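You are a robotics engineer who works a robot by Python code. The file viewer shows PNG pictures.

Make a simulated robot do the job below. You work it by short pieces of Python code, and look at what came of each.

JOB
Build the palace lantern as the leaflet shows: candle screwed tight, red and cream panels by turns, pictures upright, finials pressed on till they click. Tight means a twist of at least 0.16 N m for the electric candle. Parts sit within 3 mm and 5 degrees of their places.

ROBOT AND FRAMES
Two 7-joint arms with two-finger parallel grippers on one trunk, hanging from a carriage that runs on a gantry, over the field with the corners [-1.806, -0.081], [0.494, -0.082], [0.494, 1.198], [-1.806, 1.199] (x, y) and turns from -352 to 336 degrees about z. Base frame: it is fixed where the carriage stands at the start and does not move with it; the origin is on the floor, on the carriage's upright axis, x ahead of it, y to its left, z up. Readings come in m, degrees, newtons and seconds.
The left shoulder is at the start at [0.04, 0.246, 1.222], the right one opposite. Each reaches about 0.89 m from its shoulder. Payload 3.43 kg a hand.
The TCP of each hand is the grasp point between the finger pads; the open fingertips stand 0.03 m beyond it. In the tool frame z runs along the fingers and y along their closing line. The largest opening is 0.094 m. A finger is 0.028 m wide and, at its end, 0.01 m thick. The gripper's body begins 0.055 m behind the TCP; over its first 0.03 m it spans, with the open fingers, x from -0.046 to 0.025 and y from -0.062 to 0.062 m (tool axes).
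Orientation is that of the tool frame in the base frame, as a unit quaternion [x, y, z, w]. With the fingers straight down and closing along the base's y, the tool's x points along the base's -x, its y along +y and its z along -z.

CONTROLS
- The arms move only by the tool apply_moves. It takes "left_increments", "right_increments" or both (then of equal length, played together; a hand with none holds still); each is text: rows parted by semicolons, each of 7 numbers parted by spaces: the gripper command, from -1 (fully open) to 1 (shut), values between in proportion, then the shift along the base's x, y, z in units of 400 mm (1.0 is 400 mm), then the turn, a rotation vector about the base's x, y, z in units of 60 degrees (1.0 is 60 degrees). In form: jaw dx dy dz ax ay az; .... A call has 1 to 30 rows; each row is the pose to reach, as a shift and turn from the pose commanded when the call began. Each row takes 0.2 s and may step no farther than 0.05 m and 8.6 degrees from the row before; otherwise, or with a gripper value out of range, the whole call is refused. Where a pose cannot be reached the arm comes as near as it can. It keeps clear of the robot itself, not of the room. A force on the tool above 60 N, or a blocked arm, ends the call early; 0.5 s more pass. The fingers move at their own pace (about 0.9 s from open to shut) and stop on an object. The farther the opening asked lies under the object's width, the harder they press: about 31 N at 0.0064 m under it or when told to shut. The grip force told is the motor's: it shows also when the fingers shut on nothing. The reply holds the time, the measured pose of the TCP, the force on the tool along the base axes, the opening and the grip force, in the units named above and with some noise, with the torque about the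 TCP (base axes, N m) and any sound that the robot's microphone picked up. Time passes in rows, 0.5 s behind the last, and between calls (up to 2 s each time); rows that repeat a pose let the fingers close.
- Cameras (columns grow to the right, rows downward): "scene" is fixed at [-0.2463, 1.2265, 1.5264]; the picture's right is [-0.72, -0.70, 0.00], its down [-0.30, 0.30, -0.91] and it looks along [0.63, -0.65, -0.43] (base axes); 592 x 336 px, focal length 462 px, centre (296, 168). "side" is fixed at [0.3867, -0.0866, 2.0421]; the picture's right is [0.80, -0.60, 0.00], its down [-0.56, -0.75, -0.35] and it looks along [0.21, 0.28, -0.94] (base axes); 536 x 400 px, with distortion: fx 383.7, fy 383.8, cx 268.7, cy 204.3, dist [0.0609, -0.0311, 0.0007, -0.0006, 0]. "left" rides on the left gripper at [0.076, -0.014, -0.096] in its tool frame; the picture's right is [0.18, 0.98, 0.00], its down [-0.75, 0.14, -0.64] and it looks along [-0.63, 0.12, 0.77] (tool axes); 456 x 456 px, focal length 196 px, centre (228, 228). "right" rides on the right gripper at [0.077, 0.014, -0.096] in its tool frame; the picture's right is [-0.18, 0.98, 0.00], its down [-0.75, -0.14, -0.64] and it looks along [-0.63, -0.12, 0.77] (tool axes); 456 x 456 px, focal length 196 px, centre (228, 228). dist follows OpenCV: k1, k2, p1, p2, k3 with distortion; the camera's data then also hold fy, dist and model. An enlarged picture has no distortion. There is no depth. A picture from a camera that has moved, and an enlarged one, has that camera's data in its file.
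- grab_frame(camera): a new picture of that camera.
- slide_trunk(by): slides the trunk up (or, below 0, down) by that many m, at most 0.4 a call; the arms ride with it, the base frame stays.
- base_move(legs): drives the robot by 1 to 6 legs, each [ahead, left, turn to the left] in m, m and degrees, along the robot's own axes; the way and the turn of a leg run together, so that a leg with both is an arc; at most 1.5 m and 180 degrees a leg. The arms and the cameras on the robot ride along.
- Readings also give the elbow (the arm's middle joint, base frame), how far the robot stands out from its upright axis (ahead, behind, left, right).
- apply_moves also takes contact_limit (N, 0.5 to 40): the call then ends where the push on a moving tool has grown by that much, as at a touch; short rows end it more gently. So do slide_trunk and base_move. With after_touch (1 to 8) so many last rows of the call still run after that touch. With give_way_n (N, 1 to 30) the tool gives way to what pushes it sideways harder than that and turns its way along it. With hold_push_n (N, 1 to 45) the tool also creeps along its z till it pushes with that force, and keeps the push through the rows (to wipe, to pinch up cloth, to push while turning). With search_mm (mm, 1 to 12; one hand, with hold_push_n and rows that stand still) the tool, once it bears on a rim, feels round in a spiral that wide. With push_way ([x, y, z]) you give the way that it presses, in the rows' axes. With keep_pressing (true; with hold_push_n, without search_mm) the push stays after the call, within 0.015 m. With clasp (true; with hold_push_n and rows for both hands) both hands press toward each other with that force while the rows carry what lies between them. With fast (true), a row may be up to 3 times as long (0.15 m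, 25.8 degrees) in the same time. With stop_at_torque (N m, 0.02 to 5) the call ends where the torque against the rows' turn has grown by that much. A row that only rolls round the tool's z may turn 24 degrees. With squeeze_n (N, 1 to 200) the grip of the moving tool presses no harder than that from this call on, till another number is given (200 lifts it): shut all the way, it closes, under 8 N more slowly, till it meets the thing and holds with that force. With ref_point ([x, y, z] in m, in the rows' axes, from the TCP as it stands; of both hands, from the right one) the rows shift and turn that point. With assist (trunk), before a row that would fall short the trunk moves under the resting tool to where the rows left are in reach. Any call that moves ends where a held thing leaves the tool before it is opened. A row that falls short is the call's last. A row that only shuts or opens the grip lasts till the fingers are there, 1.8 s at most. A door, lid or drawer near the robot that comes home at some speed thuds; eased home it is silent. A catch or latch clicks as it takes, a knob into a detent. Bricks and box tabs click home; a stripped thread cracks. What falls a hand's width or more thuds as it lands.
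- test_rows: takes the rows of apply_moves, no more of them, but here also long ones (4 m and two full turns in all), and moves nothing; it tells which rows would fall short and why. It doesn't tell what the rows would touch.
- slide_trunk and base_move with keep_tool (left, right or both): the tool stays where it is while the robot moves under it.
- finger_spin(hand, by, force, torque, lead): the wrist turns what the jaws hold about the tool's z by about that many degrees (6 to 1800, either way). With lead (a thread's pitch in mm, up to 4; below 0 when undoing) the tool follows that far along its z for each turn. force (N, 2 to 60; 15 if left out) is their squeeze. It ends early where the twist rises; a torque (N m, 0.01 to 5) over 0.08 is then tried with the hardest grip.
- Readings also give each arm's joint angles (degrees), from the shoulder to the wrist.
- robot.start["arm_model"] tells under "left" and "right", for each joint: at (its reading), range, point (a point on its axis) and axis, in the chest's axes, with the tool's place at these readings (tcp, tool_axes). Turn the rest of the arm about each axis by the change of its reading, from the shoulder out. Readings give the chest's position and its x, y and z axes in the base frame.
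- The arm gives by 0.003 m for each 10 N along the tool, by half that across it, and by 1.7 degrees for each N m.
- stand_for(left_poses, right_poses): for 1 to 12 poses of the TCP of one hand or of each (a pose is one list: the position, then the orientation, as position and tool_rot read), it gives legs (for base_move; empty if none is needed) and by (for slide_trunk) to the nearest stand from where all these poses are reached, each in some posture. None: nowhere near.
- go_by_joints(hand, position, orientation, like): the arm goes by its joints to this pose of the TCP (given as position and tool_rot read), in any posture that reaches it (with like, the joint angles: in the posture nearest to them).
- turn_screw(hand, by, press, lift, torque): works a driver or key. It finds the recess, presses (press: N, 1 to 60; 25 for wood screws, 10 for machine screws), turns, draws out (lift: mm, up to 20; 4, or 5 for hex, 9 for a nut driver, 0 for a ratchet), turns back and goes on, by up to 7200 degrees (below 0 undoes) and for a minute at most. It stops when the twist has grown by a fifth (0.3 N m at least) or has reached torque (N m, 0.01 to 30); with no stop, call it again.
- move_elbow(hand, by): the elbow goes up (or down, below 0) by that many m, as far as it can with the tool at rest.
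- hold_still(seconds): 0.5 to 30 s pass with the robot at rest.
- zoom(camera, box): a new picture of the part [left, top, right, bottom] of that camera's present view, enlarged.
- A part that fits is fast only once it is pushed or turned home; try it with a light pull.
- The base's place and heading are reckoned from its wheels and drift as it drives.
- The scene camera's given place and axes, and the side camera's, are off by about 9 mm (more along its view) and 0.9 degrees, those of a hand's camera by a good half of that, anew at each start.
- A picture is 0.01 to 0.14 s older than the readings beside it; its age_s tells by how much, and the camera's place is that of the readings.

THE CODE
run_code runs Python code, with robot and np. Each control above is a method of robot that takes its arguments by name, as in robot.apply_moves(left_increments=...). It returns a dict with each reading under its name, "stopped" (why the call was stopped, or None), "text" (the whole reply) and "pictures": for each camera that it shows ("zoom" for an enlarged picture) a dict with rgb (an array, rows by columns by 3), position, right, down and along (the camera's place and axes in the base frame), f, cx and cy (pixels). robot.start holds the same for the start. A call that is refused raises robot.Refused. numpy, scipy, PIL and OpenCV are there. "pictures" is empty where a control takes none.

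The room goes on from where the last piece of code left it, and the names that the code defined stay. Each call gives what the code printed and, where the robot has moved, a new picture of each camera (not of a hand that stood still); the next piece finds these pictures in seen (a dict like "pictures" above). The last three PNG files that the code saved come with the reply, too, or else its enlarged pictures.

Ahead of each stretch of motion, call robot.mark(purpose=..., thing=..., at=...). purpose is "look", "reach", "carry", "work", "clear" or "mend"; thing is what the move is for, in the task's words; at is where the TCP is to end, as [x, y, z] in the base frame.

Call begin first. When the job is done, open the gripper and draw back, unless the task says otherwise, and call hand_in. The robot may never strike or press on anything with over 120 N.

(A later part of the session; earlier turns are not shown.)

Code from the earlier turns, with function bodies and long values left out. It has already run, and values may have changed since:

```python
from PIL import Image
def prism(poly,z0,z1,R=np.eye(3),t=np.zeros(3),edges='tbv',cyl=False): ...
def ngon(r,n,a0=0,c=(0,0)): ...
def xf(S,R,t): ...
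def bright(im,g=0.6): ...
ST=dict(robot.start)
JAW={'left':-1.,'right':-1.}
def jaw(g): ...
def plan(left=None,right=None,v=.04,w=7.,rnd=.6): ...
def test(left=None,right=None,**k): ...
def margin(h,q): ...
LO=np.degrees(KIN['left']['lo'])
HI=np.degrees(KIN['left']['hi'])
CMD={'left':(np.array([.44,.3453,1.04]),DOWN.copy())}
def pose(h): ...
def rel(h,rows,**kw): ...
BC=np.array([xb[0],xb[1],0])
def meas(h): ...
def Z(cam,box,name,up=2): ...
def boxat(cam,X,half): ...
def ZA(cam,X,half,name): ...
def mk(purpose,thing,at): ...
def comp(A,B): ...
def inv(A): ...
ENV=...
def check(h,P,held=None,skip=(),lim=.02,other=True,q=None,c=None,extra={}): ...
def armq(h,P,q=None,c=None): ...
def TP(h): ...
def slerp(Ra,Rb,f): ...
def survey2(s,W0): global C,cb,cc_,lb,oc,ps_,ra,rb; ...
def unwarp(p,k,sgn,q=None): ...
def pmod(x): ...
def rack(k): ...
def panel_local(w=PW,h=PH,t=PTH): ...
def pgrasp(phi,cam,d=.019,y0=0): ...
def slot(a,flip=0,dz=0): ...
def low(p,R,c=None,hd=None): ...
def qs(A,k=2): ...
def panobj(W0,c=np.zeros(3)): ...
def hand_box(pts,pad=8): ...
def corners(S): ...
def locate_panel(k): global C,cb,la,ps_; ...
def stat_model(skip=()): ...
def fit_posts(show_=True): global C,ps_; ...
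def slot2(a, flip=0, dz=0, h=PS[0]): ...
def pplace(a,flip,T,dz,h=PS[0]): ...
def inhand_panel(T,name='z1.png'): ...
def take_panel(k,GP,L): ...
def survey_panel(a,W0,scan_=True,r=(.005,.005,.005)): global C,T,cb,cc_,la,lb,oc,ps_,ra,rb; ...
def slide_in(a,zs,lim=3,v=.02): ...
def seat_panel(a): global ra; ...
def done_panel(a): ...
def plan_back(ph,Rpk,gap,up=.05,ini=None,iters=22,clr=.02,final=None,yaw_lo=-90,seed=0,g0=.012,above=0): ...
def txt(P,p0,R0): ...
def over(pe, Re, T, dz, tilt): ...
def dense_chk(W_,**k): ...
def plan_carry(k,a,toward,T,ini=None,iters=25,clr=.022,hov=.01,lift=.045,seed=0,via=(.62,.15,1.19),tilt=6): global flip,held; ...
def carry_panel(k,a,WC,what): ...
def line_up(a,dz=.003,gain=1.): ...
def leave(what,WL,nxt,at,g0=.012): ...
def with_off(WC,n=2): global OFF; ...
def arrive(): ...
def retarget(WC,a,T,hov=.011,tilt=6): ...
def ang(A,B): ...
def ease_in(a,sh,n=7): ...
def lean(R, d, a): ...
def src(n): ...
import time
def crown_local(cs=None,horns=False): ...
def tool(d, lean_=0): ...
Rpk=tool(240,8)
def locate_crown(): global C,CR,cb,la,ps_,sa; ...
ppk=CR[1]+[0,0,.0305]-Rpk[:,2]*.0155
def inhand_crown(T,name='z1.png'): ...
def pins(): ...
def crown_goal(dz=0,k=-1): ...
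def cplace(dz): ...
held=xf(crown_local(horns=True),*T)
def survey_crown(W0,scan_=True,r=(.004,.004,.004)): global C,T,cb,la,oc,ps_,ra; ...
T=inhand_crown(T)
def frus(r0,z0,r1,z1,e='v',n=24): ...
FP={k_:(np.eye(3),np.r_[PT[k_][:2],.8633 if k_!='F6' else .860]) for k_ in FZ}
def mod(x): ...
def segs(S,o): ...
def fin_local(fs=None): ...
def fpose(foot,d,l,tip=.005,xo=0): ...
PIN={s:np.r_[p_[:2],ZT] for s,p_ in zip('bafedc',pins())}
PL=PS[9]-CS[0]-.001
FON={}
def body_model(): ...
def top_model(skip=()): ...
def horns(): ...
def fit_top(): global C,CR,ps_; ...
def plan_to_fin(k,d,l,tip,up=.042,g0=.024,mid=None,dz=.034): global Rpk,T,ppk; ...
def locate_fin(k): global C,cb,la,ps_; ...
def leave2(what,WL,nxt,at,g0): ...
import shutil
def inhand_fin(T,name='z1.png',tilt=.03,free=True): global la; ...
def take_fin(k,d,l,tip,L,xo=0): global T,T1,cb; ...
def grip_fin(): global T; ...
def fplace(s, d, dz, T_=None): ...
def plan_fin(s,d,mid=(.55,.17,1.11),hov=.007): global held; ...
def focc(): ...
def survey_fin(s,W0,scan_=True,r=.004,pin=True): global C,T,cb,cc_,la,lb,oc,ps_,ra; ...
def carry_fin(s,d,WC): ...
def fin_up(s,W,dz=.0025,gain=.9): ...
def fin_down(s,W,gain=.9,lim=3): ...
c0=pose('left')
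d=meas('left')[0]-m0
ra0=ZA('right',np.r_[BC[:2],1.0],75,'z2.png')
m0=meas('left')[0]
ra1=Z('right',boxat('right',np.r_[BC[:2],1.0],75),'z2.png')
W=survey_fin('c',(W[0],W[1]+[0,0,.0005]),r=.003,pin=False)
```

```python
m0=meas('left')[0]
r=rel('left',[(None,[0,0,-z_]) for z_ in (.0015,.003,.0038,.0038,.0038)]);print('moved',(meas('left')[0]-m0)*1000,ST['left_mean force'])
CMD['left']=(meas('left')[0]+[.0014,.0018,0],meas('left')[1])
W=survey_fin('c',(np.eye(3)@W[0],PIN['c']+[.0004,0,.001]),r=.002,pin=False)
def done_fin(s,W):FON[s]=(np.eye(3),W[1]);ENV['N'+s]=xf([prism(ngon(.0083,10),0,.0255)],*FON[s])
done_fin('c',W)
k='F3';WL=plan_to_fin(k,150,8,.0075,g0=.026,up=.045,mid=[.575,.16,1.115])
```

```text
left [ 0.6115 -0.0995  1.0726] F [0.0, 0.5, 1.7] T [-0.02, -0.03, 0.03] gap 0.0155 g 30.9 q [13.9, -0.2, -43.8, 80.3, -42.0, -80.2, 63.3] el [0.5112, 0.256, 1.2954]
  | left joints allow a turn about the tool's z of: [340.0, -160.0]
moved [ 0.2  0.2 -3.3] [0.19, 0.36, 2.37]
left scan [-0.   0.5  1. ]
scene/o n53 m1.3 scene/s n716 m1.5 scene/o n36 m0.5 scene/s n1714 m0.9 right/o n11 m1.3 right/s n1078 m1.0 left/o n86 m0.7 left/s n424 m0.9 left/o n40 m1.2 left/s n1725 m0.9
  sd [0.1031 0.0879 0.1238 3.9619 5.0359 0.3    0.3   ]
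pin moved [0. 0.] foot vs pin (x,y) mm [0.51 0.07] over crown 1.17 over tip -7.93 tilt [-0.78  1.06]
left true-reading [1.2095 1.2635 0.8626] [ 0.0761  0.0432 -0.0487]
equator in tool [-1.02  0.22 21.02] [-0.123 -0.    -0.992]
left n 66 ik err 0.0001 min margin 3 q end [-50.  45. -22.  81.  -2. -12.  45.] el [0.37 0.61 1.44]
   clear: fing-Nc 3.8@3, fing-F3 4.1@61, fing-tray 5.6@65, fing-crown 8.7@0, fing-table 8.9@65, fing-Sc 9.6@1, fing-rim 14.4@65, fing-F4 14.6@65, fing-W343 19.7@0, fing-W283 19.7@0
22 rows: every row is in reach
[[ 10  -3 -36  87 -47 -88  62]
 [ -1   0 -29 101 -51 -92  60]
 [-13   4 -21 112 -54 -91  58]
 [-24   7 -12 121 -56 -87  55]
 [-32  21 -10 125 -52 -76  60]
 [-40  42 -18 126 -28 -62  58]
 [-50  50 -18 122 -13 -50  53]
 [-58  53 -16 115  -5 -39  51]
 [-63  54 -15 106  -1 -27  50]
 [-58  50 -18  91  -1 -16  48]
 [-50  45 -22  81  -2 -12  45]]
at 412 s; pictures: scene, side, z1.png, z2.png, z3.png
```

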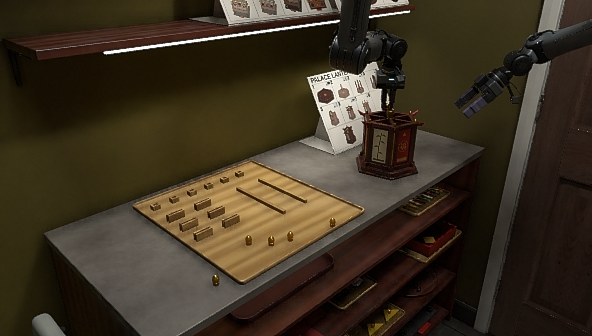

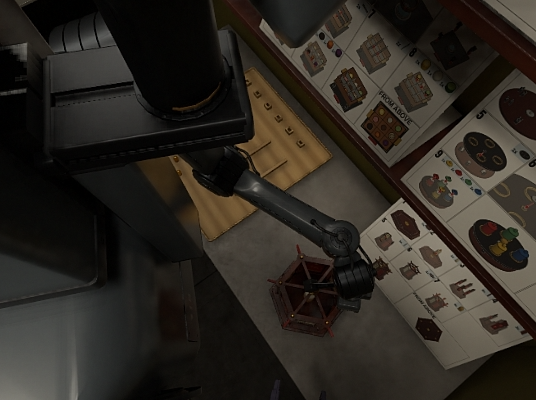

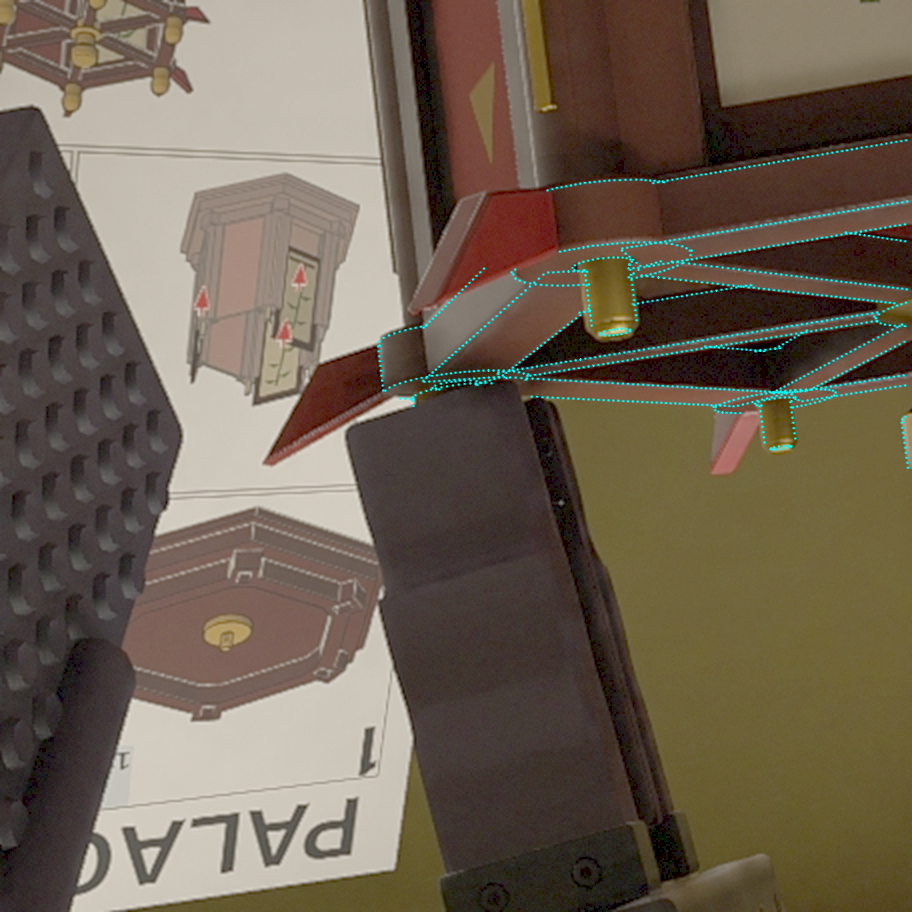

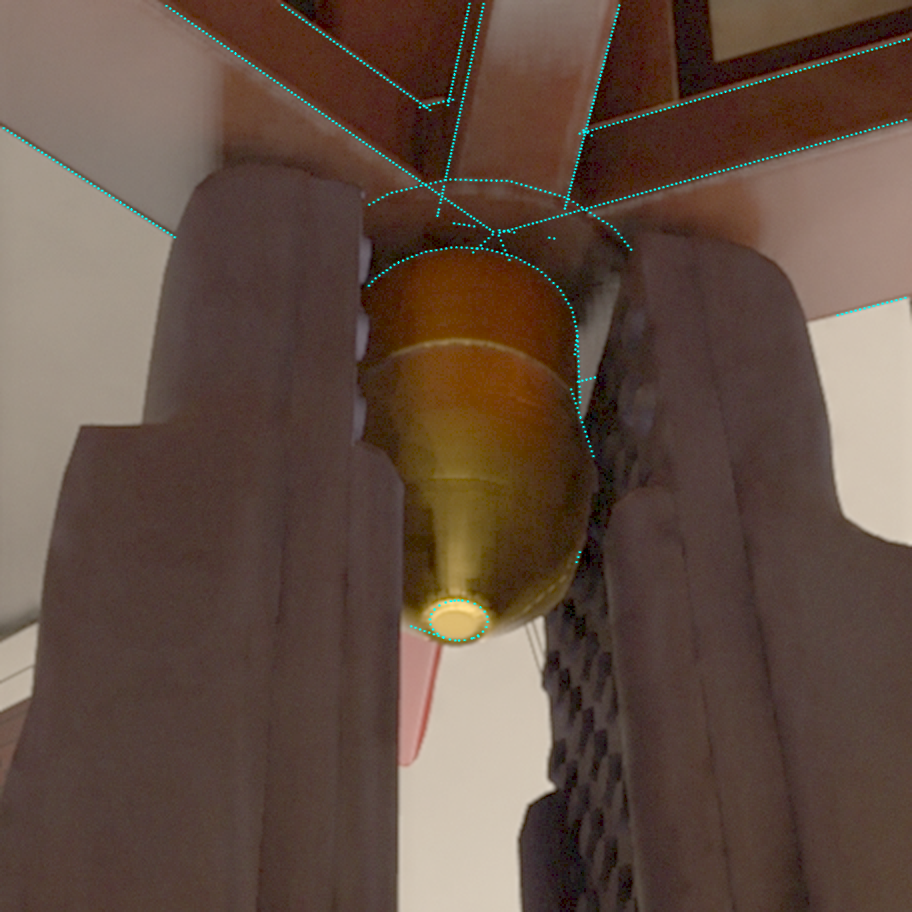

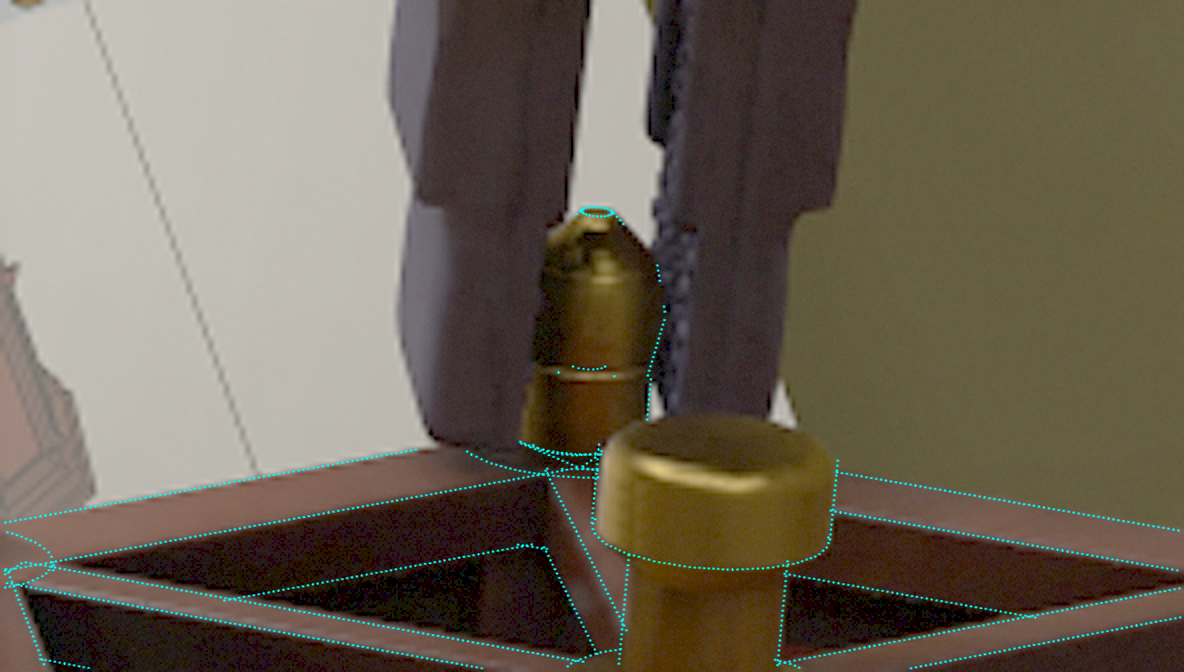

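```python
def cycle(k,s,d1,d2,l,tip=.0075,mid=(.57,.17,1.11),dot=False):
    ppk,Rpk=fpose(FP[k][1],d1,l,tip);T_=comp(inv((Rpk,ppk)),FP[k]);p,R=pose('left');m=np.array(mid);pe,Re=fplace(s,d2,PL+.007,T_)
    W_=[(p+[0,0,.045],R),(m,slerp(R,Rpk,.45)),(ppk+[.008,-.035,.079],Rpk),(ppk,Rpk),(ppk+[0,0,.04],Rpk),(m,slerp(Rpk,Re,.55)),(pe+[0,.012,.03],Re),(pe,Re),fplace(s,d2,0,T_)]
    P,n=plan(left=W_,w=7.5,rnd=0.01);A=armq('left',P['left'],None,None);Q=np.array([a[0] for a in A]);i=int(np.argmin([np.linalg.norm(x[0]-ppk) for x in P['left']]))
    print(k,s,d1,d2,l,'margin %.0f'%min(margin('left',np.radians(q)) for q in Q),'err %.4f'%max(a[1] for a in A),'q1min %.0f q2min %.0f q4max %.0f q6min %.0f'%(Q[:,0].min(),Q[:,1].min(),Q[:,3].max(),Q[:,5].min()),'pick',Q[i].round(),'end',Q[-1].round())
for a_ in [('F3','d',100,93,8),('F3','d',120,103,8),('F3','d',130,103,0),('F3','d',210,240,0),('F4','d',110,93,8),('F5','d',110,93,8),('F5','d',130,103,4),('F1','d',100,93,4),('F4','b',210,193,5),('F3','b',210,193,3),('F3','e',210,193,0),('F6','e',240,193,6),('F6','b',240,193,6),('F1','a',250,243,0),('F1','f',180,143,0),('F5','f',170,143,3)]:cycle(*a_)
print(LO,HI)
```

```text
F3 d 100 93 8 margin 0 err 0.0001 q1min -65 q2min -4 q4max 125 q6min -92 pick [-53.  41.  -7.  82. -19. -12. -10.] end [ 40.   1. -81.  76. -69. -50.  87.]
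F3 d 120 103 8 margin 0 err 0.0001 q1min -64 q2min -4 q4max 125 q6min -92 pick [-53.  45. -15.  83. -10. -11.  15.] end [ 41.   0. -83.  77. -69. -50.  99.]
F3 d 130 103 0 margin 0 err 0.0001 q1min -63 q2min -18 q4max 124 q6min -109 pick [-52.  39.  -7.  85. -18. -24.  19.] end [ 17. -11. -45.  69. -71. -85.  65.]
F3 d 210 240 0 margin 6 err 0.0000 q1min -60 q2min -9 q4max 125 q6min -100 pick [-52.  22.  13.  85. -27. -30.  79.] end [  7.  -8. -47.  80. -18. -91. 151.]
F4 d 110 93 8 margin 0 err 0.0001 q1min -66 q2min -4 q4max 125 q6min -92 pick [-53.  41.  -2.  76. -23.  -6.  -3.] end [ 40.   1. -81.  76. -69. -50.  87.]
F5 d 110 93 8 margin 0 err 0.0001 q1min -61 q2min -4 q4max 124 q6min -92 pick [-45.  39.   6.  63. -33.  -3. -12.] end [ 40.   1. -81.  76. -69. -50.  87.]
F5 d 130 103 4 margin 0 err 0.0002 q1min -60 q2min -14 q4max 124 q6min -103 pick [-46.  36.   9.  67. -32. -11.   6.] end [ 18.  -6. -50.  74. -68. -80.  65.]
F1 d 100 93 4 margin 0 err 0.0002 q1min -43 q2min -4 q4max 123 q6min -93 pick [-39.  46. -40.  92.  -1. -31.   4.] end [ 47.  -3. -89.  72. -72. -42.  95.]
F4 b 210 193 5 margin 1 err 0.0001 q1min -65 q2min -4 q4max 126 q6min -100 pick [-55.  37.  -1.  83. -16. -21.  94.] end [  4.   2. -33.  90. -34. -91. 105.]
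F3 b 210 193 3 margin 3 err 0.0001 q1min -63 q2min -4 q4max 125 q6min -100 pick [-55.  34.  -2.  88. -15. -27.  92.] end [  4.  -0. -29.  89. -38. -92. 105.]
F3 e 210 193 0 margin 6 err 0.0001 q1min -60 q2min -4 q4max 125 q6min -102 pick [-52.  22.  13.  85. -27. -30.  79.] end [ -1.  -2. -48.  92. -41. -93. 128.]
F6 e 240 193 6 margin 0 err 0.0002 q1min -66 q2min -4 q4max 127 q6min -101 pick [-39.  34.  21.  34. -34.  -1.  89.] end [  4.   2. -61.  93. -22. -94. 121.]
F6 b 240 193 6 margin 0 err 0.0001 q1min -66 q2min -4 q4max 127 q6min -99 pick [-37.  34.  21.  32. -33.  -0.  88.] end [  4.   4. -36.  91. -23. -91.  97.]
F1 a 250 243 0 margin 9 err 0.0000 q1min -57 q2min -4 q4max 125 q6min -99 pick [-50.  22.  -9.  92.  -9. -38. 124.] end [-11.   5. -29. 104. -23. -93. 140.]
F1 f 180 143 0 margin 0 err 0.0001 q1min -48 q2min -17 q4max 124 q6min -109 pick [-43.  39. -30.  92.  -4. -37.  76.] end [-10.  -3. -28.  98. -84. -98.  99.]
F5 f 170 143 3 margin 8 err 0.0001 q1min -58 q2min -4 q4max 125 q6min -100 pick [-45.  32.  14.  67. -32. -17.  40.] end [ -7.   7. -39. 103. -64. -91.  92.]
[ -66.  -23. -147.    2.  -84. -115. -172.] [170. 147. 147. 144.  84. 115. 172.]
at 412 s; pictures: none, as the robot has not moved
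```

```python
def cycle(k,s,d1,d2,l,m1,m2,tip=.0075,f1=.45,f2=.55):
    ppk,Rpk=fpose(FP[k][1],d1,l,tip);T_=comp(inv((Rpk,ppk)),FP[k]);p,R=pose('left');pe,Re=fplace(s,d2,PL+.007,T_)
    W_=[(p+[0,0,.045],R),(np.array(m1),slerp(R,Rpk,f1)),(ppk+[0,-.035,.07],Rpk),(ppk,Rpk),(ppk+[0,0,.04],Rpk),(np.array(m2),slerp(Rpk,Re,f2)),(pe+[0,.012,.03],Re),(pe,Re),fplace(s,d2,0,T_)]
    P,n=plan(left=W_,w=7.5,rnd=0.01);A=armq('left',P['left'],None,None);Q=np.array([a[0] for a in A]);i=int(np.argmin([np.linalg.norm(x[0]-ppk) for x in P['left']]))
    print(k,s,d1,d2,l,m1[0],m2[0],'margin %.0f'%min(margin('left',np.radians(q)) for q in Q),'q1min %.0f q2min %.0f q4max %.0f q6min %.0f'%(Q[:,0].min(),Q[:,1].min(),Q[:,3].max(),Q[:,5].min()),'pick',Q[i].round(),'end',Q[-1].round())
for m1 in ([.50,.14,1.10],[.44,.14,1.10]):
  for m2 in ([.50,.14,1.10],[.57,.17,1.11],[.63,.2,1.10]):
    cycle('F3','b',210,193,4,m1,m2);cycle('F3','d',130,100,8,m1,m2);cycle('F3','d',230,240,0,m1,m2)
```

```text
F3 b 210 193 4 0.5 0.5 margin 13 q1min -27 q2min -7 q4max 125 q6min -102 pick [-25.  61. -66.  85.   7. -23. 131.] end [  7.  -1. -28.  86. -57. -91. 123.]
F3 d 130 100 8 0.5 0.5 margin 0 q1min -18 q2min -4 q4max 126 q6min -92 pick [-13.  63. -87.  80.  18. -13.  59.] end [ 42.   0. -85.  77. -69. -48.  97.]
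F3 d 230 240 0 0.5 0.5 margin 4 q1min -54 q2min -11 q4max 125 q6min -101 pick [-44.  51. -29.  83.  -9. -20. 135.] end [  9.  -9. -44.  77. -37. -90. 168.]
F3 b 210 193 4 0.5 0.57 margin 0 q1min -27 q2min -4 q4max 125 q6min -92 pick [-26.  63. -66.  88.   7. -25. 132.] end [ 29.   9. -55.  78. -84. -66. 172.]
F3 d 130 100 8 0.5 0.57 margin 0 q1min -18 q2min -4 q4max 126 q6min -92 pick [-14.  64. -87.  83.  18. -14.  58.] end [ 42.   0. -84.  77. -69. -49.  96.]
F3 d 230 240 0 0.5 0.57 margin 0 q1min -54 q2min -17 q4max 125 q6min -107 pick [-46.  52. -29.  86.  -9. -21. 136.] end [ 10.  -9. -44.  76. -42. -90. 172.]
F3 b 210 193 4 0.5 0.63 margin 0 q1min -27 q2min -4 q4max 125 q6min -92 pick [-25.  62. -66.  87.   7. -24. 131.] end [ 29.   9. -55.  78. -84. -66. 172.]
F3 d 130 100 8 0.5 0.63 margin 0 q1min -18 q2min -4 q4max 126 q6min -92 pick [-14.  64. -87.  84.  18. -14.  58.] end [ 40.   0. -82.  77. -69. -51.  94.]
F3 d 230 240 0 0.5 0.63 margin 0 q1min -54 q2min -20 q4max 125 q6min -108 pick [-46.  52. -28.  86.  -9. -21. 136.] end [ 10.  -9. -44.  76. -42. -90. 172.]
F3 b 210 193 4 0.44 0.5 margin 0 q1min -25 q2min -12 q4max 126 q6min -106 pick [  14.   60. -123.   83.   18.  -27.  155.] end [ 10.  -1. -27.  82. -73. -90. 138.]
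F3 d 130 100 8 0.44 0.5 margin 0 q1min -12 q2min -4 q4max 127 q6min -92 pick [  22.   54. -144.   78.   34.  -22.   83.] end [ 53.  -1. -99.  78. -64. -38. 107.]
F3 d 230 240 0 0.44 0.5 margin 0 q1min -30 q2min -12 q4max 126 q6min -103 pick [-10.  64. -85.  83.   6. -19. 161.] end [ 10.  -9. -44.  76. -42. -90. 172.]
F3 b 210 193 4 0.44 0.57 margin 0 q1min -13 q2min -4 q4max 126 q6min -93 pick [  14.   61. -123.   85.   18.  -27.  154.] end [ 29.   9. -55.  78. -84. -66. 172.]
F3 d 130 100 8 0.44 0.57 margin 0 q1min -12 q2min -4 q4max 127 q6min -92 pick [  23.   55. -144.   80.   34.  -22.   82.] end [  61.   -4. -111.   79.  -59.  -28.  116.]
F3 d 230 240 0 0.44 0.57 margin 0 q1min -31 q2min -17 q4max 126 q6min -107 pick [-10.  64. -85.  84.   6. -20. 161.] end [ 10.  -9. -44.  76. -42. -90. 172.]
F3 b 210 193 4 0.44 0.63 margin 0 q1min -13 q2min -4 q4max 126 q6min -93 pick [  14.   60. -123.   85.   18.  -27.  154.] end [ 29.   9. -55.  78. -84. -66. 172.]
F3 d 130 100 8 0.44 0.63 margin 0 q1min -12 q2min -6 q4max 127 q6min -92 pick [  23.   55. -144.   80.   34.  -22.   82.] end [  64.   -6. -114.   80.  -57.  -26.  118.]
F3 d 230 240 0 0.44 0.63 margin 0 q1min -28 q2min -18 q4max 126 q6min -107 pick [-10.  65. -85.  85.   7. -20. 161.] end [ 10.  -9. -44.  76. -42. -90. 172.]
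at 412 s; pictures: none, as the robot has not moved
```

```python
def qend(W_,q=None,start=None):
    if start is None:P=plan(left=W_,w=7.5)[0]['left']
    else:
        c0=CMD.get('left');CMD['left']=start
        try:P=plan(left=W_,w=7.5)[0]['left']
        finally:CMD['left']=c0
    A=armq('left',P,q,None);Q=np.array([a[0] for a in A])
    print('   margin %.0f'%min(margin('left',np.radians(q_)) for q_ in Q),'q1min %.0f q2min %.0f q4max %.0f q6min %.0f'%(Q[:,0].min(),Q[:,1].min(),Q[:,3].max(),Q[:,5].min()),'end',Q[-1].round(),'rows',len(P));return Q[-1]
def out_search(k,d1,l,tip,up=.045,m=(.54,.16,1.10),iters=16,seed=0,qe=None,xo=0):
    ppk,Rpk=fpose(FP[k][1],d1,l,tip,xo);p,R=pose('left')
    W_=search3('left',[(p+[0,0,up],R)],[(ppk+[0,-.008,.06],Rpk),(ppk+[0,0,.034],Rpk)],gap=.028,init=[(np.array(m),slerp(R,Rpk,.4)),(ppk+[.02,-.13,.11],slerp(R,Rpk,.8))],nw=2,iters=iters,pop=24,sig=(.025,.12),clr=.022,seed=seed,qend=qe)
    for a in W_[1:3]:print('   ',a[0].round(3),a[1][:,2].round(2),a[1][:,0].round(2))
    return W_,ppk,Rpk
def back_search(k,s,d2,T_,q=None,start=None,iters=16,seed=0,m=(.55,.16,1.11),hov=.007):
    p,R=pose('left') if start is None else start;pe,Re=fplace(s,d2,PL+hov,T_);held=xf([prism(ngon(.0083,8),0,.0255)],*T_)
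    W_=search3('left',[(p+[0,0,.035],R)],[(pe+[0,.01,.028],Re),(pe,Re)],held=held,gap=.016,skip=(k,),init=[(p+[.03,-.14,.11],slerp(R,Re,.25)),(np.array(m),slerp(R,Re,.6))],nw=2,iters=iters,pop=24,sig=(.025,.12),clr=.018,seed=seed,q=q,start=start)
    for a in W_[1:3]:print('   ',a[0].round(3),a[1][:,2].round(2),a[1][:,0].round(2))
    return W_
t0=time.time();RES={}
for key_ in [('F3','b',210,193,4),('F3','d',140,100,8)]:
    k_,s_,d1,d2,l=key_;print(key_)
    W1,pp,Rp=out_search(k_,d1,l,.0075);q1_=qend(W1+[(pp,Rp)]);T_=comp(inv((Rp,pp)),FP[k_])
    W2=back_search(k_,s_,d2,T_,q=q1_,start=(pp,Rp));qend(W2+[fplace(s_,d2,0,T_)],q=q1_,start=(pp,Rp));RES[key_]=(W1,W2);print(time.time()-t0)
```

```text
('F3', 'b', 210, 193, 4)
cost 32.1 rows 18 len 0.74 clear 24 arm 68 margin 17 err 0.004 [-45.  60. -39.  92.   2. -25. 121.]
    [0.557 0.124 1.125] [ 0.21 -0.05 -0.98] [-0.89  0.39 -0.22]
    [0.48  0.429 1.013] [ 0.    0.01 -1.  ] [-0.96 -0.26 -0.  ]
   margin 17 q1min -48 q2min -3 q4max 127 q6min -93 end [-41.  54. -40.  83.   0. -22. 118.] rows 22
cost 29.2 rows 17 len 0.68 clear 18 arm 65 margin 12 err 0.005 [  3.   3. -38.  94.   1. -94.  76.]
    [0.5   0.394 0.991] [ 0.22  0.07 -0.97] [-0.94 -0.24 -0.23]
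    [0.54  0.159 1.126] [ 0.05  0.16 -0.99] [-0.84 -0.53 -0.13]
   margin 12 q1min -45 q2min 3 q4max 126 q6min -103 end [  3.   3. -38.  92.   0. -91.  76.] rows 20
22.626523733139038
('F3', 'd', 140, 100, 8)
cost 32.7 rows 19 len 0.74 clear 24 arm 68 margin 15 err 0.004 [-46.  60. -41.  89.   8. -14.  51.]
    [0.552 0.145 1.125] [ 0.16 -0.13 -0.98] [-0.87  0.45 -0.2 ]
    [0.49  0.414 1.022] [ 0.05 -0.07 -1.  ] [-0.94  0.32 -0.07]
   margin 15 q1min -50 q2min -3 q4max 129 q6min -92 end [-41.  55. -42.  80.   5. -11.  49.] rows 22
cost 32.6 rows 19 len 0.74 clear 18 arm 151 margin 16 err 0.005 [  3.  -4. -50.  89.  -0. -86.  -4.]
    [0.477 0.439 0.977] [ 0.08 -0.21 -0.98] [-0.57  0.8  -0.21]
    [0.518 0.124 1.124] [ 0.18 -0.   -0.98] [-0.62  0.77 -0.12]
   margin 16 q1min -46 q2min -4 q4max 128 q6min -93 end [  3.  -4. -50.  86.  -1. -84.  -3.] rows 21
45.998051404953
at 412 s; pictures: none, as the robot has not moved
```

```python
def prep_out(W1,k,d1,l,tip,g0=.027,xo=0):
    global ppk,Rpk
    ppk,Rpk=fpose(FP[k][1],d1,l,tip,xo);WL=[(a[0],a[1],jaw(g0 if i==0 else .028)) for i,a in enumerate(W1)]
    j0=JAW['left'];JAW['left']=jaw(g0);A=dense_chk(WL+[(ppk,Rpk)],lim=.025);ok=test(left=WL+[(ppk,Rpk)],w=7.5);JAW['left']=j0;return WL
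k='F3';W1=RES[('F3','d',140,100,8)][0];W1[0]=(W1[0][0]+[0,0,.004],W1[0][1])
WL=prep_out(W1,k,140,8,.0075)
```

```text
left n 66 ik err 0.0001 min margin 14 q end [-43.  54. -40.  80.   4. -11.  47.] el [0.42 0.61 1.44]
   clear: fing-Nc 4.6@3, fing-F3 4.9@61, fing-tray 5.6@65, fing-crown 8.8@0, fing-table 8.9@65, fing-Sc 10.1@1, fing-rim 12.4@65, fing-F4 12.6@65, fing-W343 19.7@0, fing-W283 19.8@0
22 rows: every row is in reach
at 412 s; pictures: scene, side
```

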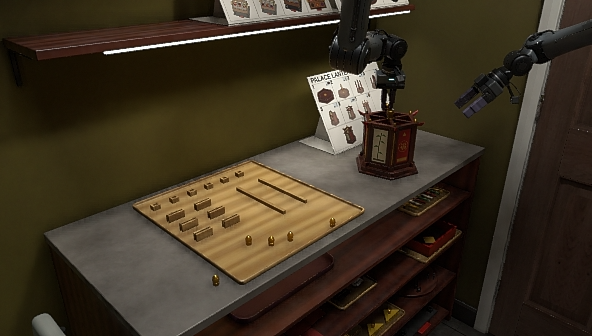

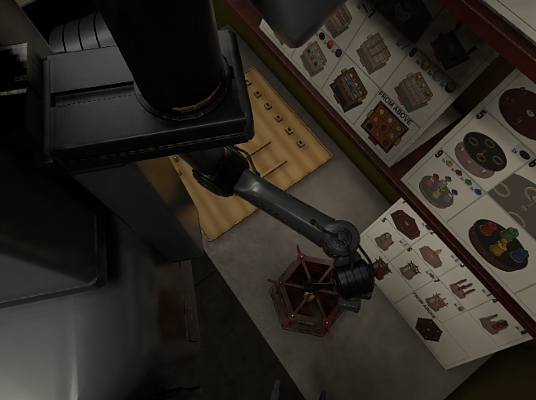

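```python
r=leave2('finial',WL,'finial',ppk,.027)
fit_top();shutil.copy('z2.png','top_scene.png')
L=locate_fin(k)
```

```text
left [ 0.6106 -0.099   1.0714] F [1.2, 0.6, 0.7] T [0.0, -0.01, -0.02] gap 0.0274 g 0.1 q [14.0, -0.1, -44.0, 80.1, -41.8, -80.0, 63.4] el [0.5112, 0.256, 1.2954]
  | left joints allow a turn about the tool's z of: [340.0, -160.0]
left [0.4598 0.5247 0.9325] F [0.4, 0.5, 0.4] T [0.03, 0.0, 0.01] gap 0.0274 g 0.1 q [-44.7, 60.2, -42.6, 87.8, 8.0, -13.5, 51.6] el [0.4444, 0.6258, 1.4719]
  | left joints allow a turn about the tool's z of: [240.0, -210.0]
  left err mm [-1.3 -0.4 -1.6] deg [-0.25  0.04  0.14]
crown vs goal [0.15 0.21 0.81] [-0.01 -0.02  0.17]
b pin off socket [-0.3 -0.1] over crown 0.2 | a pin off socket [0.3 0.5] over crown 0.1 | f pin off socket [0.  0.3] over crown 0.2 | e pin off socket [0.3 0.1] over crown 0.3 | d pin off socket [0.1 0.5] over crown 0.3 | c finial off socket [-0.2  0.4] over crown 1.2 | 
scan [-1.2  0.  -0. ]
left/o n96 m1.0 scene/o n91 m0.4
  sd [0.2599 0.2588 0.0966]
finial [ 0.0635 -0.0315 -0.0005] true-reading [ 0.1955 -1.8424 -0.2239] [ 0.2543 -0.0343 -0.1361]
at 418 s; pictures: scene, left, side, top_scene.png, z1.png, z2.png
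```

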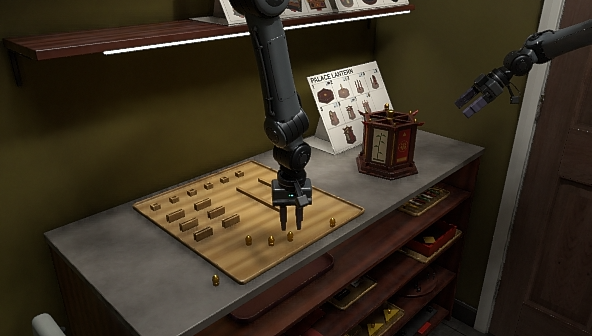

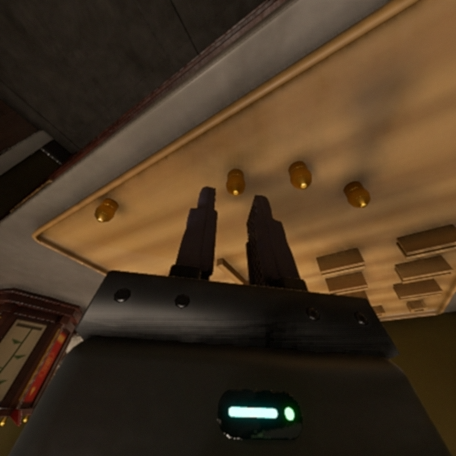

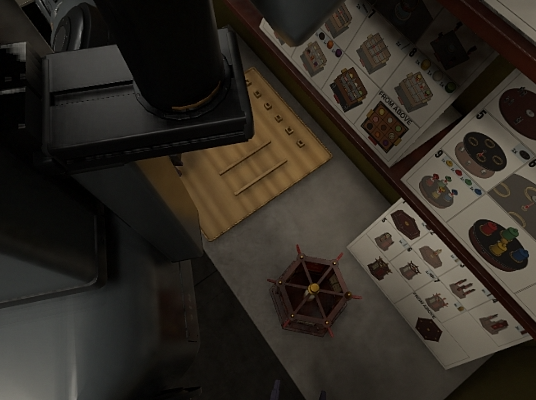

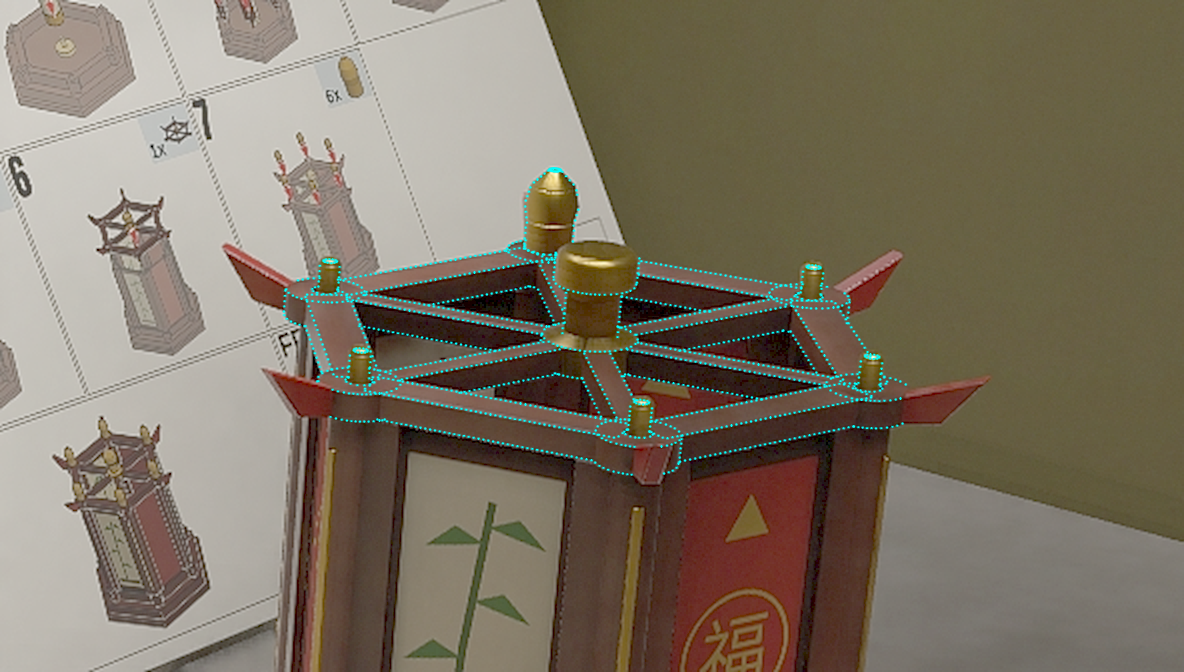

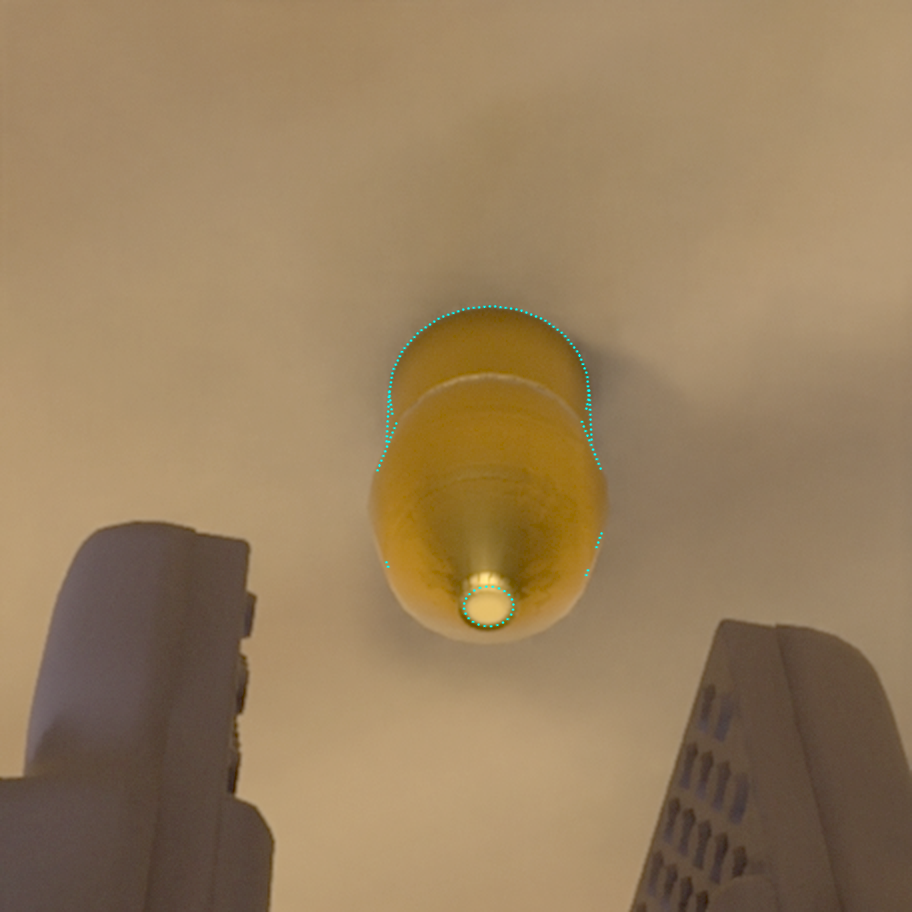

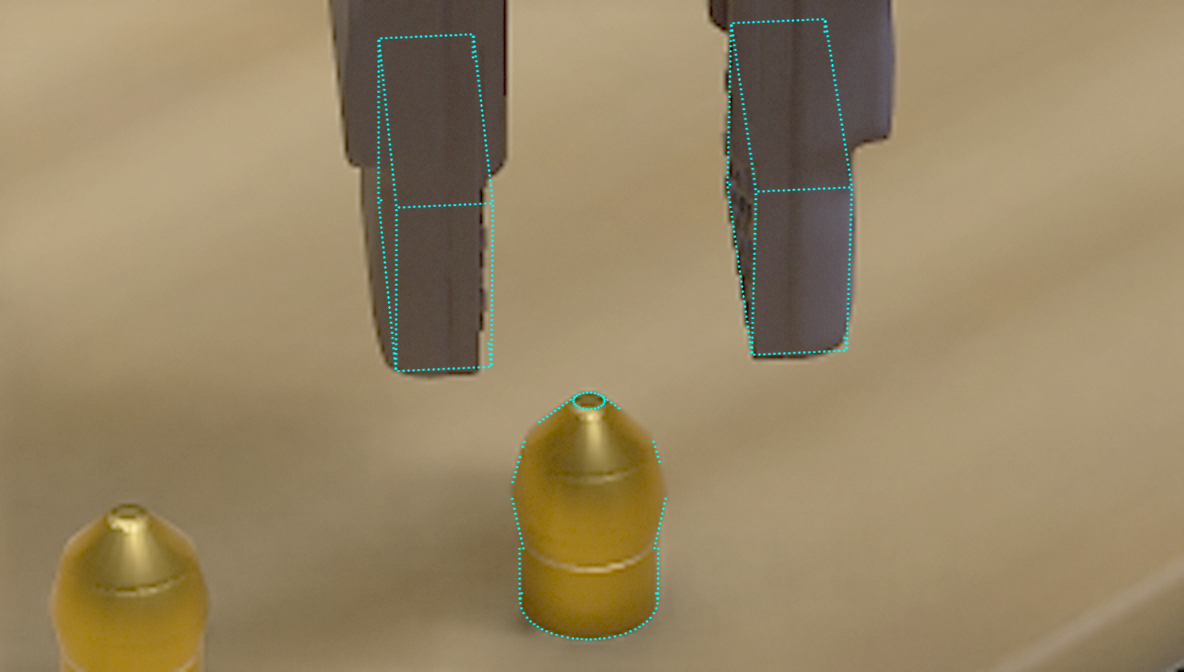

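```python
take_fin(k,140,8,.0075,L)
```

```text
left [0.4607 0.527  0.9016] F [0.0, -0.2, 0.9] T [-0.01, 0.02, 0.03] gap 0.0274 g 0.0 q [-40.3, 55.0, -43.4, 79.8, 5.7, -10.6, 49.5] el [0.4319, 0.6117, 1.4447]
  | left joints allow a turn about the tool's z of: [250.0, -220.0]
  left err mm [-0.4  1.9  1.5] deg [-0.05 -0.03  0.26]
planned [ 0.  -0.  23.5] [-0.1392 -0.     -0.9903]
left/o n121 m1.2
  sd [0.1858 0.0501 0.283  2.5019 2.6786 0.001 ]
equator in tool [ 0.5831 -0.9167 23.1158] axis [-0.1396 -0.0014 -0.9902]
at 419 s; pictures: scene, left, side, z1.png, z2.png
```

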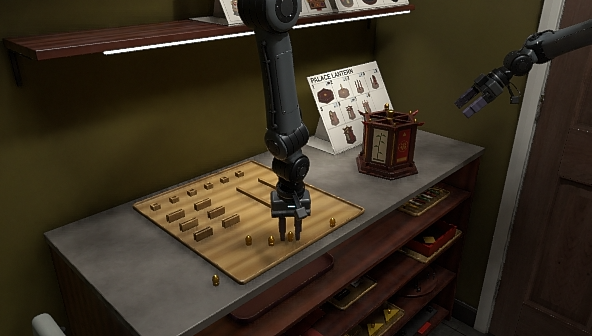

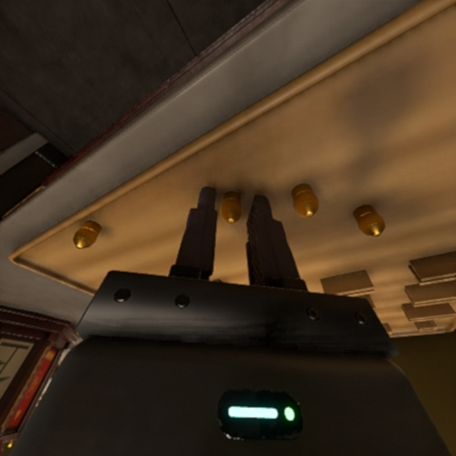

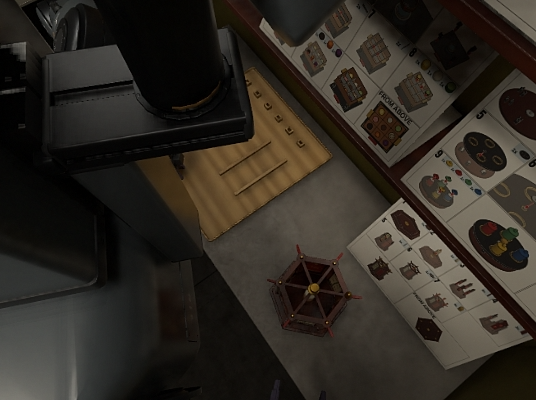

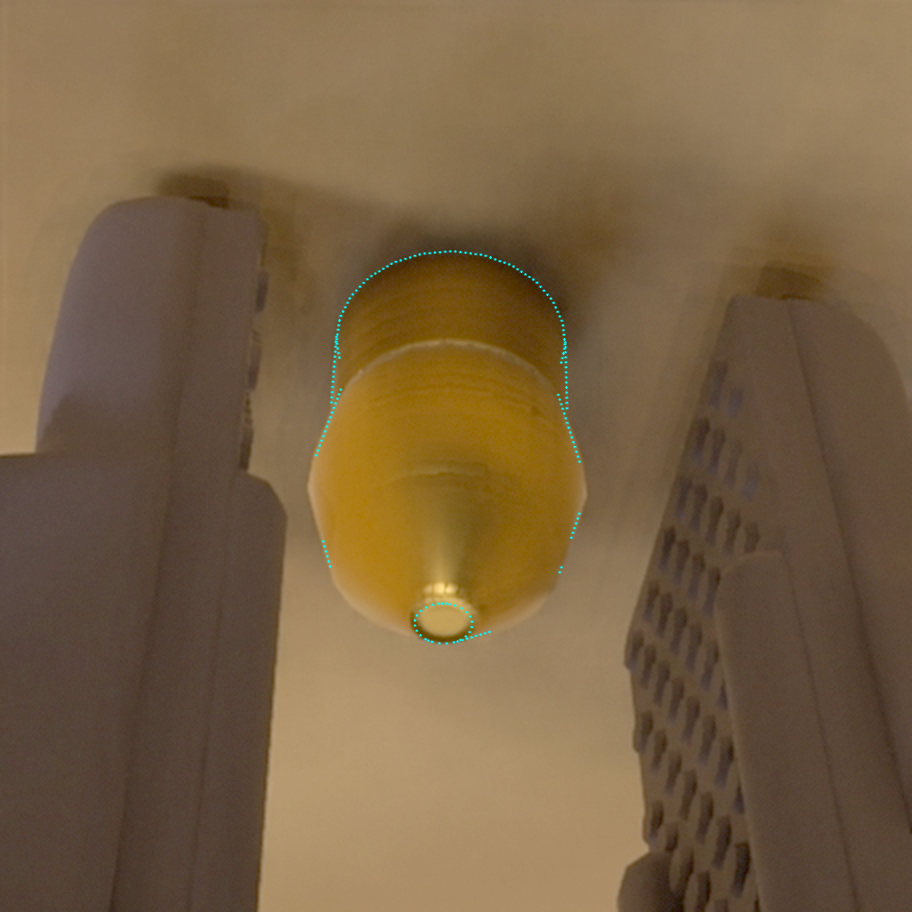

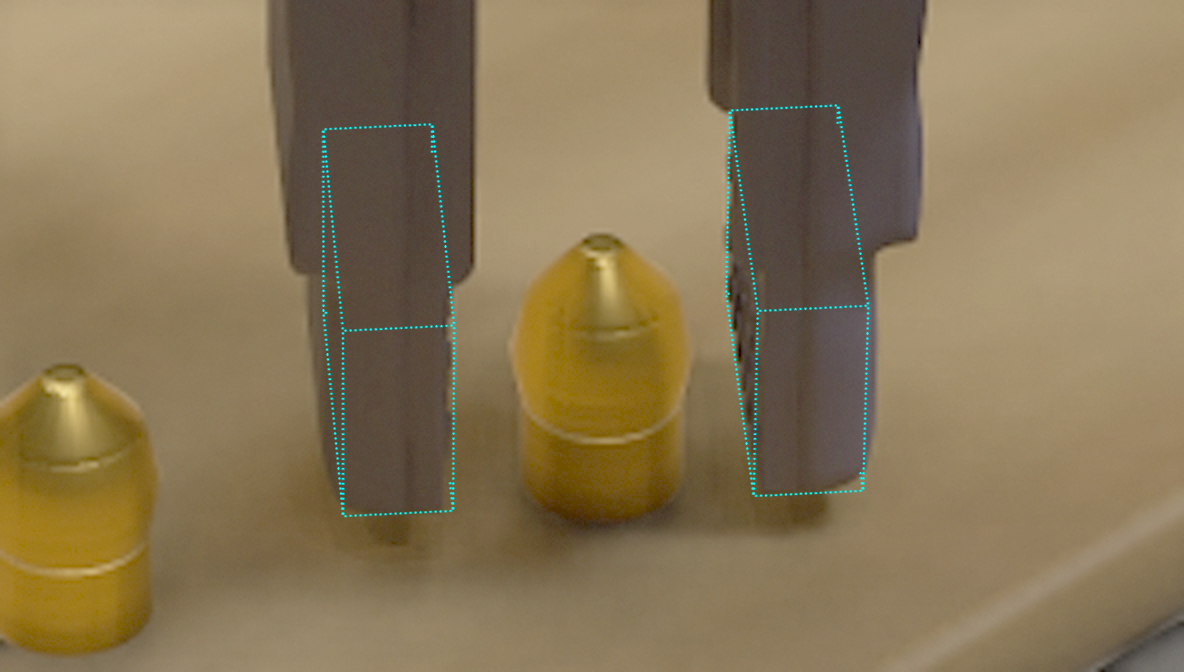

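```python
grip_fin()
def prep_back(s,d2,**kw):
    global held
    WC=back_search(k,s,d2,T,**kw);held=xf([prism(ngon(.0083,8),0,.0255)],*T)
    A=dense_chk(WC,held=held,lim=.025,skip=(k,));qs(A,8);A=check('left',[(*fplace(s,d2,.001),1)],held=held,lim=.012,skip=(k,),q=A['left'][-1][0]);test(left=WC+[fplace(s,d2,0)],w=7.5);return WC
WC=prep_back('d',98,iters=20)
```

```text
shift [-0.7178 -0.8554  0.    ]
left [0.4603 0.5268 0.9002] F [0.6, -0.2, -0.4] T [-0.02, -0.02, -0.01] gap 0.0156 g 30.8 q [-40.3, 54.9, -43.5, 79.9, 5.7, -10.6, 49.4] el [0.43, 0.6131, 1.4417]
  | left joints allow a turn about the tool's z of: [250.0, -220.0]
left/o n109 m1.4
  sd [0.2582 0.0785 0.3956 4.8012 6.3565 0.001 ]
equator in tool [ 0.3007  0.2583 23.4188] axis [-0.1139 -0.0162 -0.9934]
cost 33.8 rows 19 len 0.75 clear 18 arm 152 margin 15 err 0.005 [  3.  -6. -49.  88.  -0. -87.  -8.]
    [0.48  0.386 1.012] [ 0.21 -0.2  -0.96] [-0.52  0.81 -0.28]
    [0.506 0.142 1.125] [ 0.1   0.01 -0.99] [-0.64  0.77 -0.06]
left n 63 ik err 0.0002 min margin 15 q end [  3.  -6. -49.  88.  -1. -87.  -7.] el [0.43 0.25 1.29]
   clear: held-tray 4.3@0, held-table 7.6@0, held-Sd 8.2@62, fing-tray 10.1@0, fing-table 13.4@0, fing-Sd 14.0@62, held-crown 15.2@62, fing-rim 16.0@0, fing-F4 19.7@0, fing-crown 21.3@62
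[[-46  61 -43  92  10 -16  49]
 [-46  64 -44 108  17 -26  35]
 [-41  60 -44 121  15 -44  27]
 [-31  47 -47 128  13 -69  23]
 [-14  34 -56 127  13 -91  22]
 [ -7  17 -53 116   7 -95  10]
 [ -1   1 -50 101   1 -93  -3]
 [  3  -6 -49  88  -1 -87  -7]]
left n 1 ik err 0.0000 min margin 17 q end [  3.  -6. -49.  85.  -1. -85.  -7.] el [0.43 0.25 1.29]
   clear: held-Sd -0.7@0, held-crown 1.3@0, fing-Sd 4.8@0, fing-crown 7.0@0
22 rows: every row is in reach
at 420 s; pictures: scene, left, side, z1.png, z2.png
```

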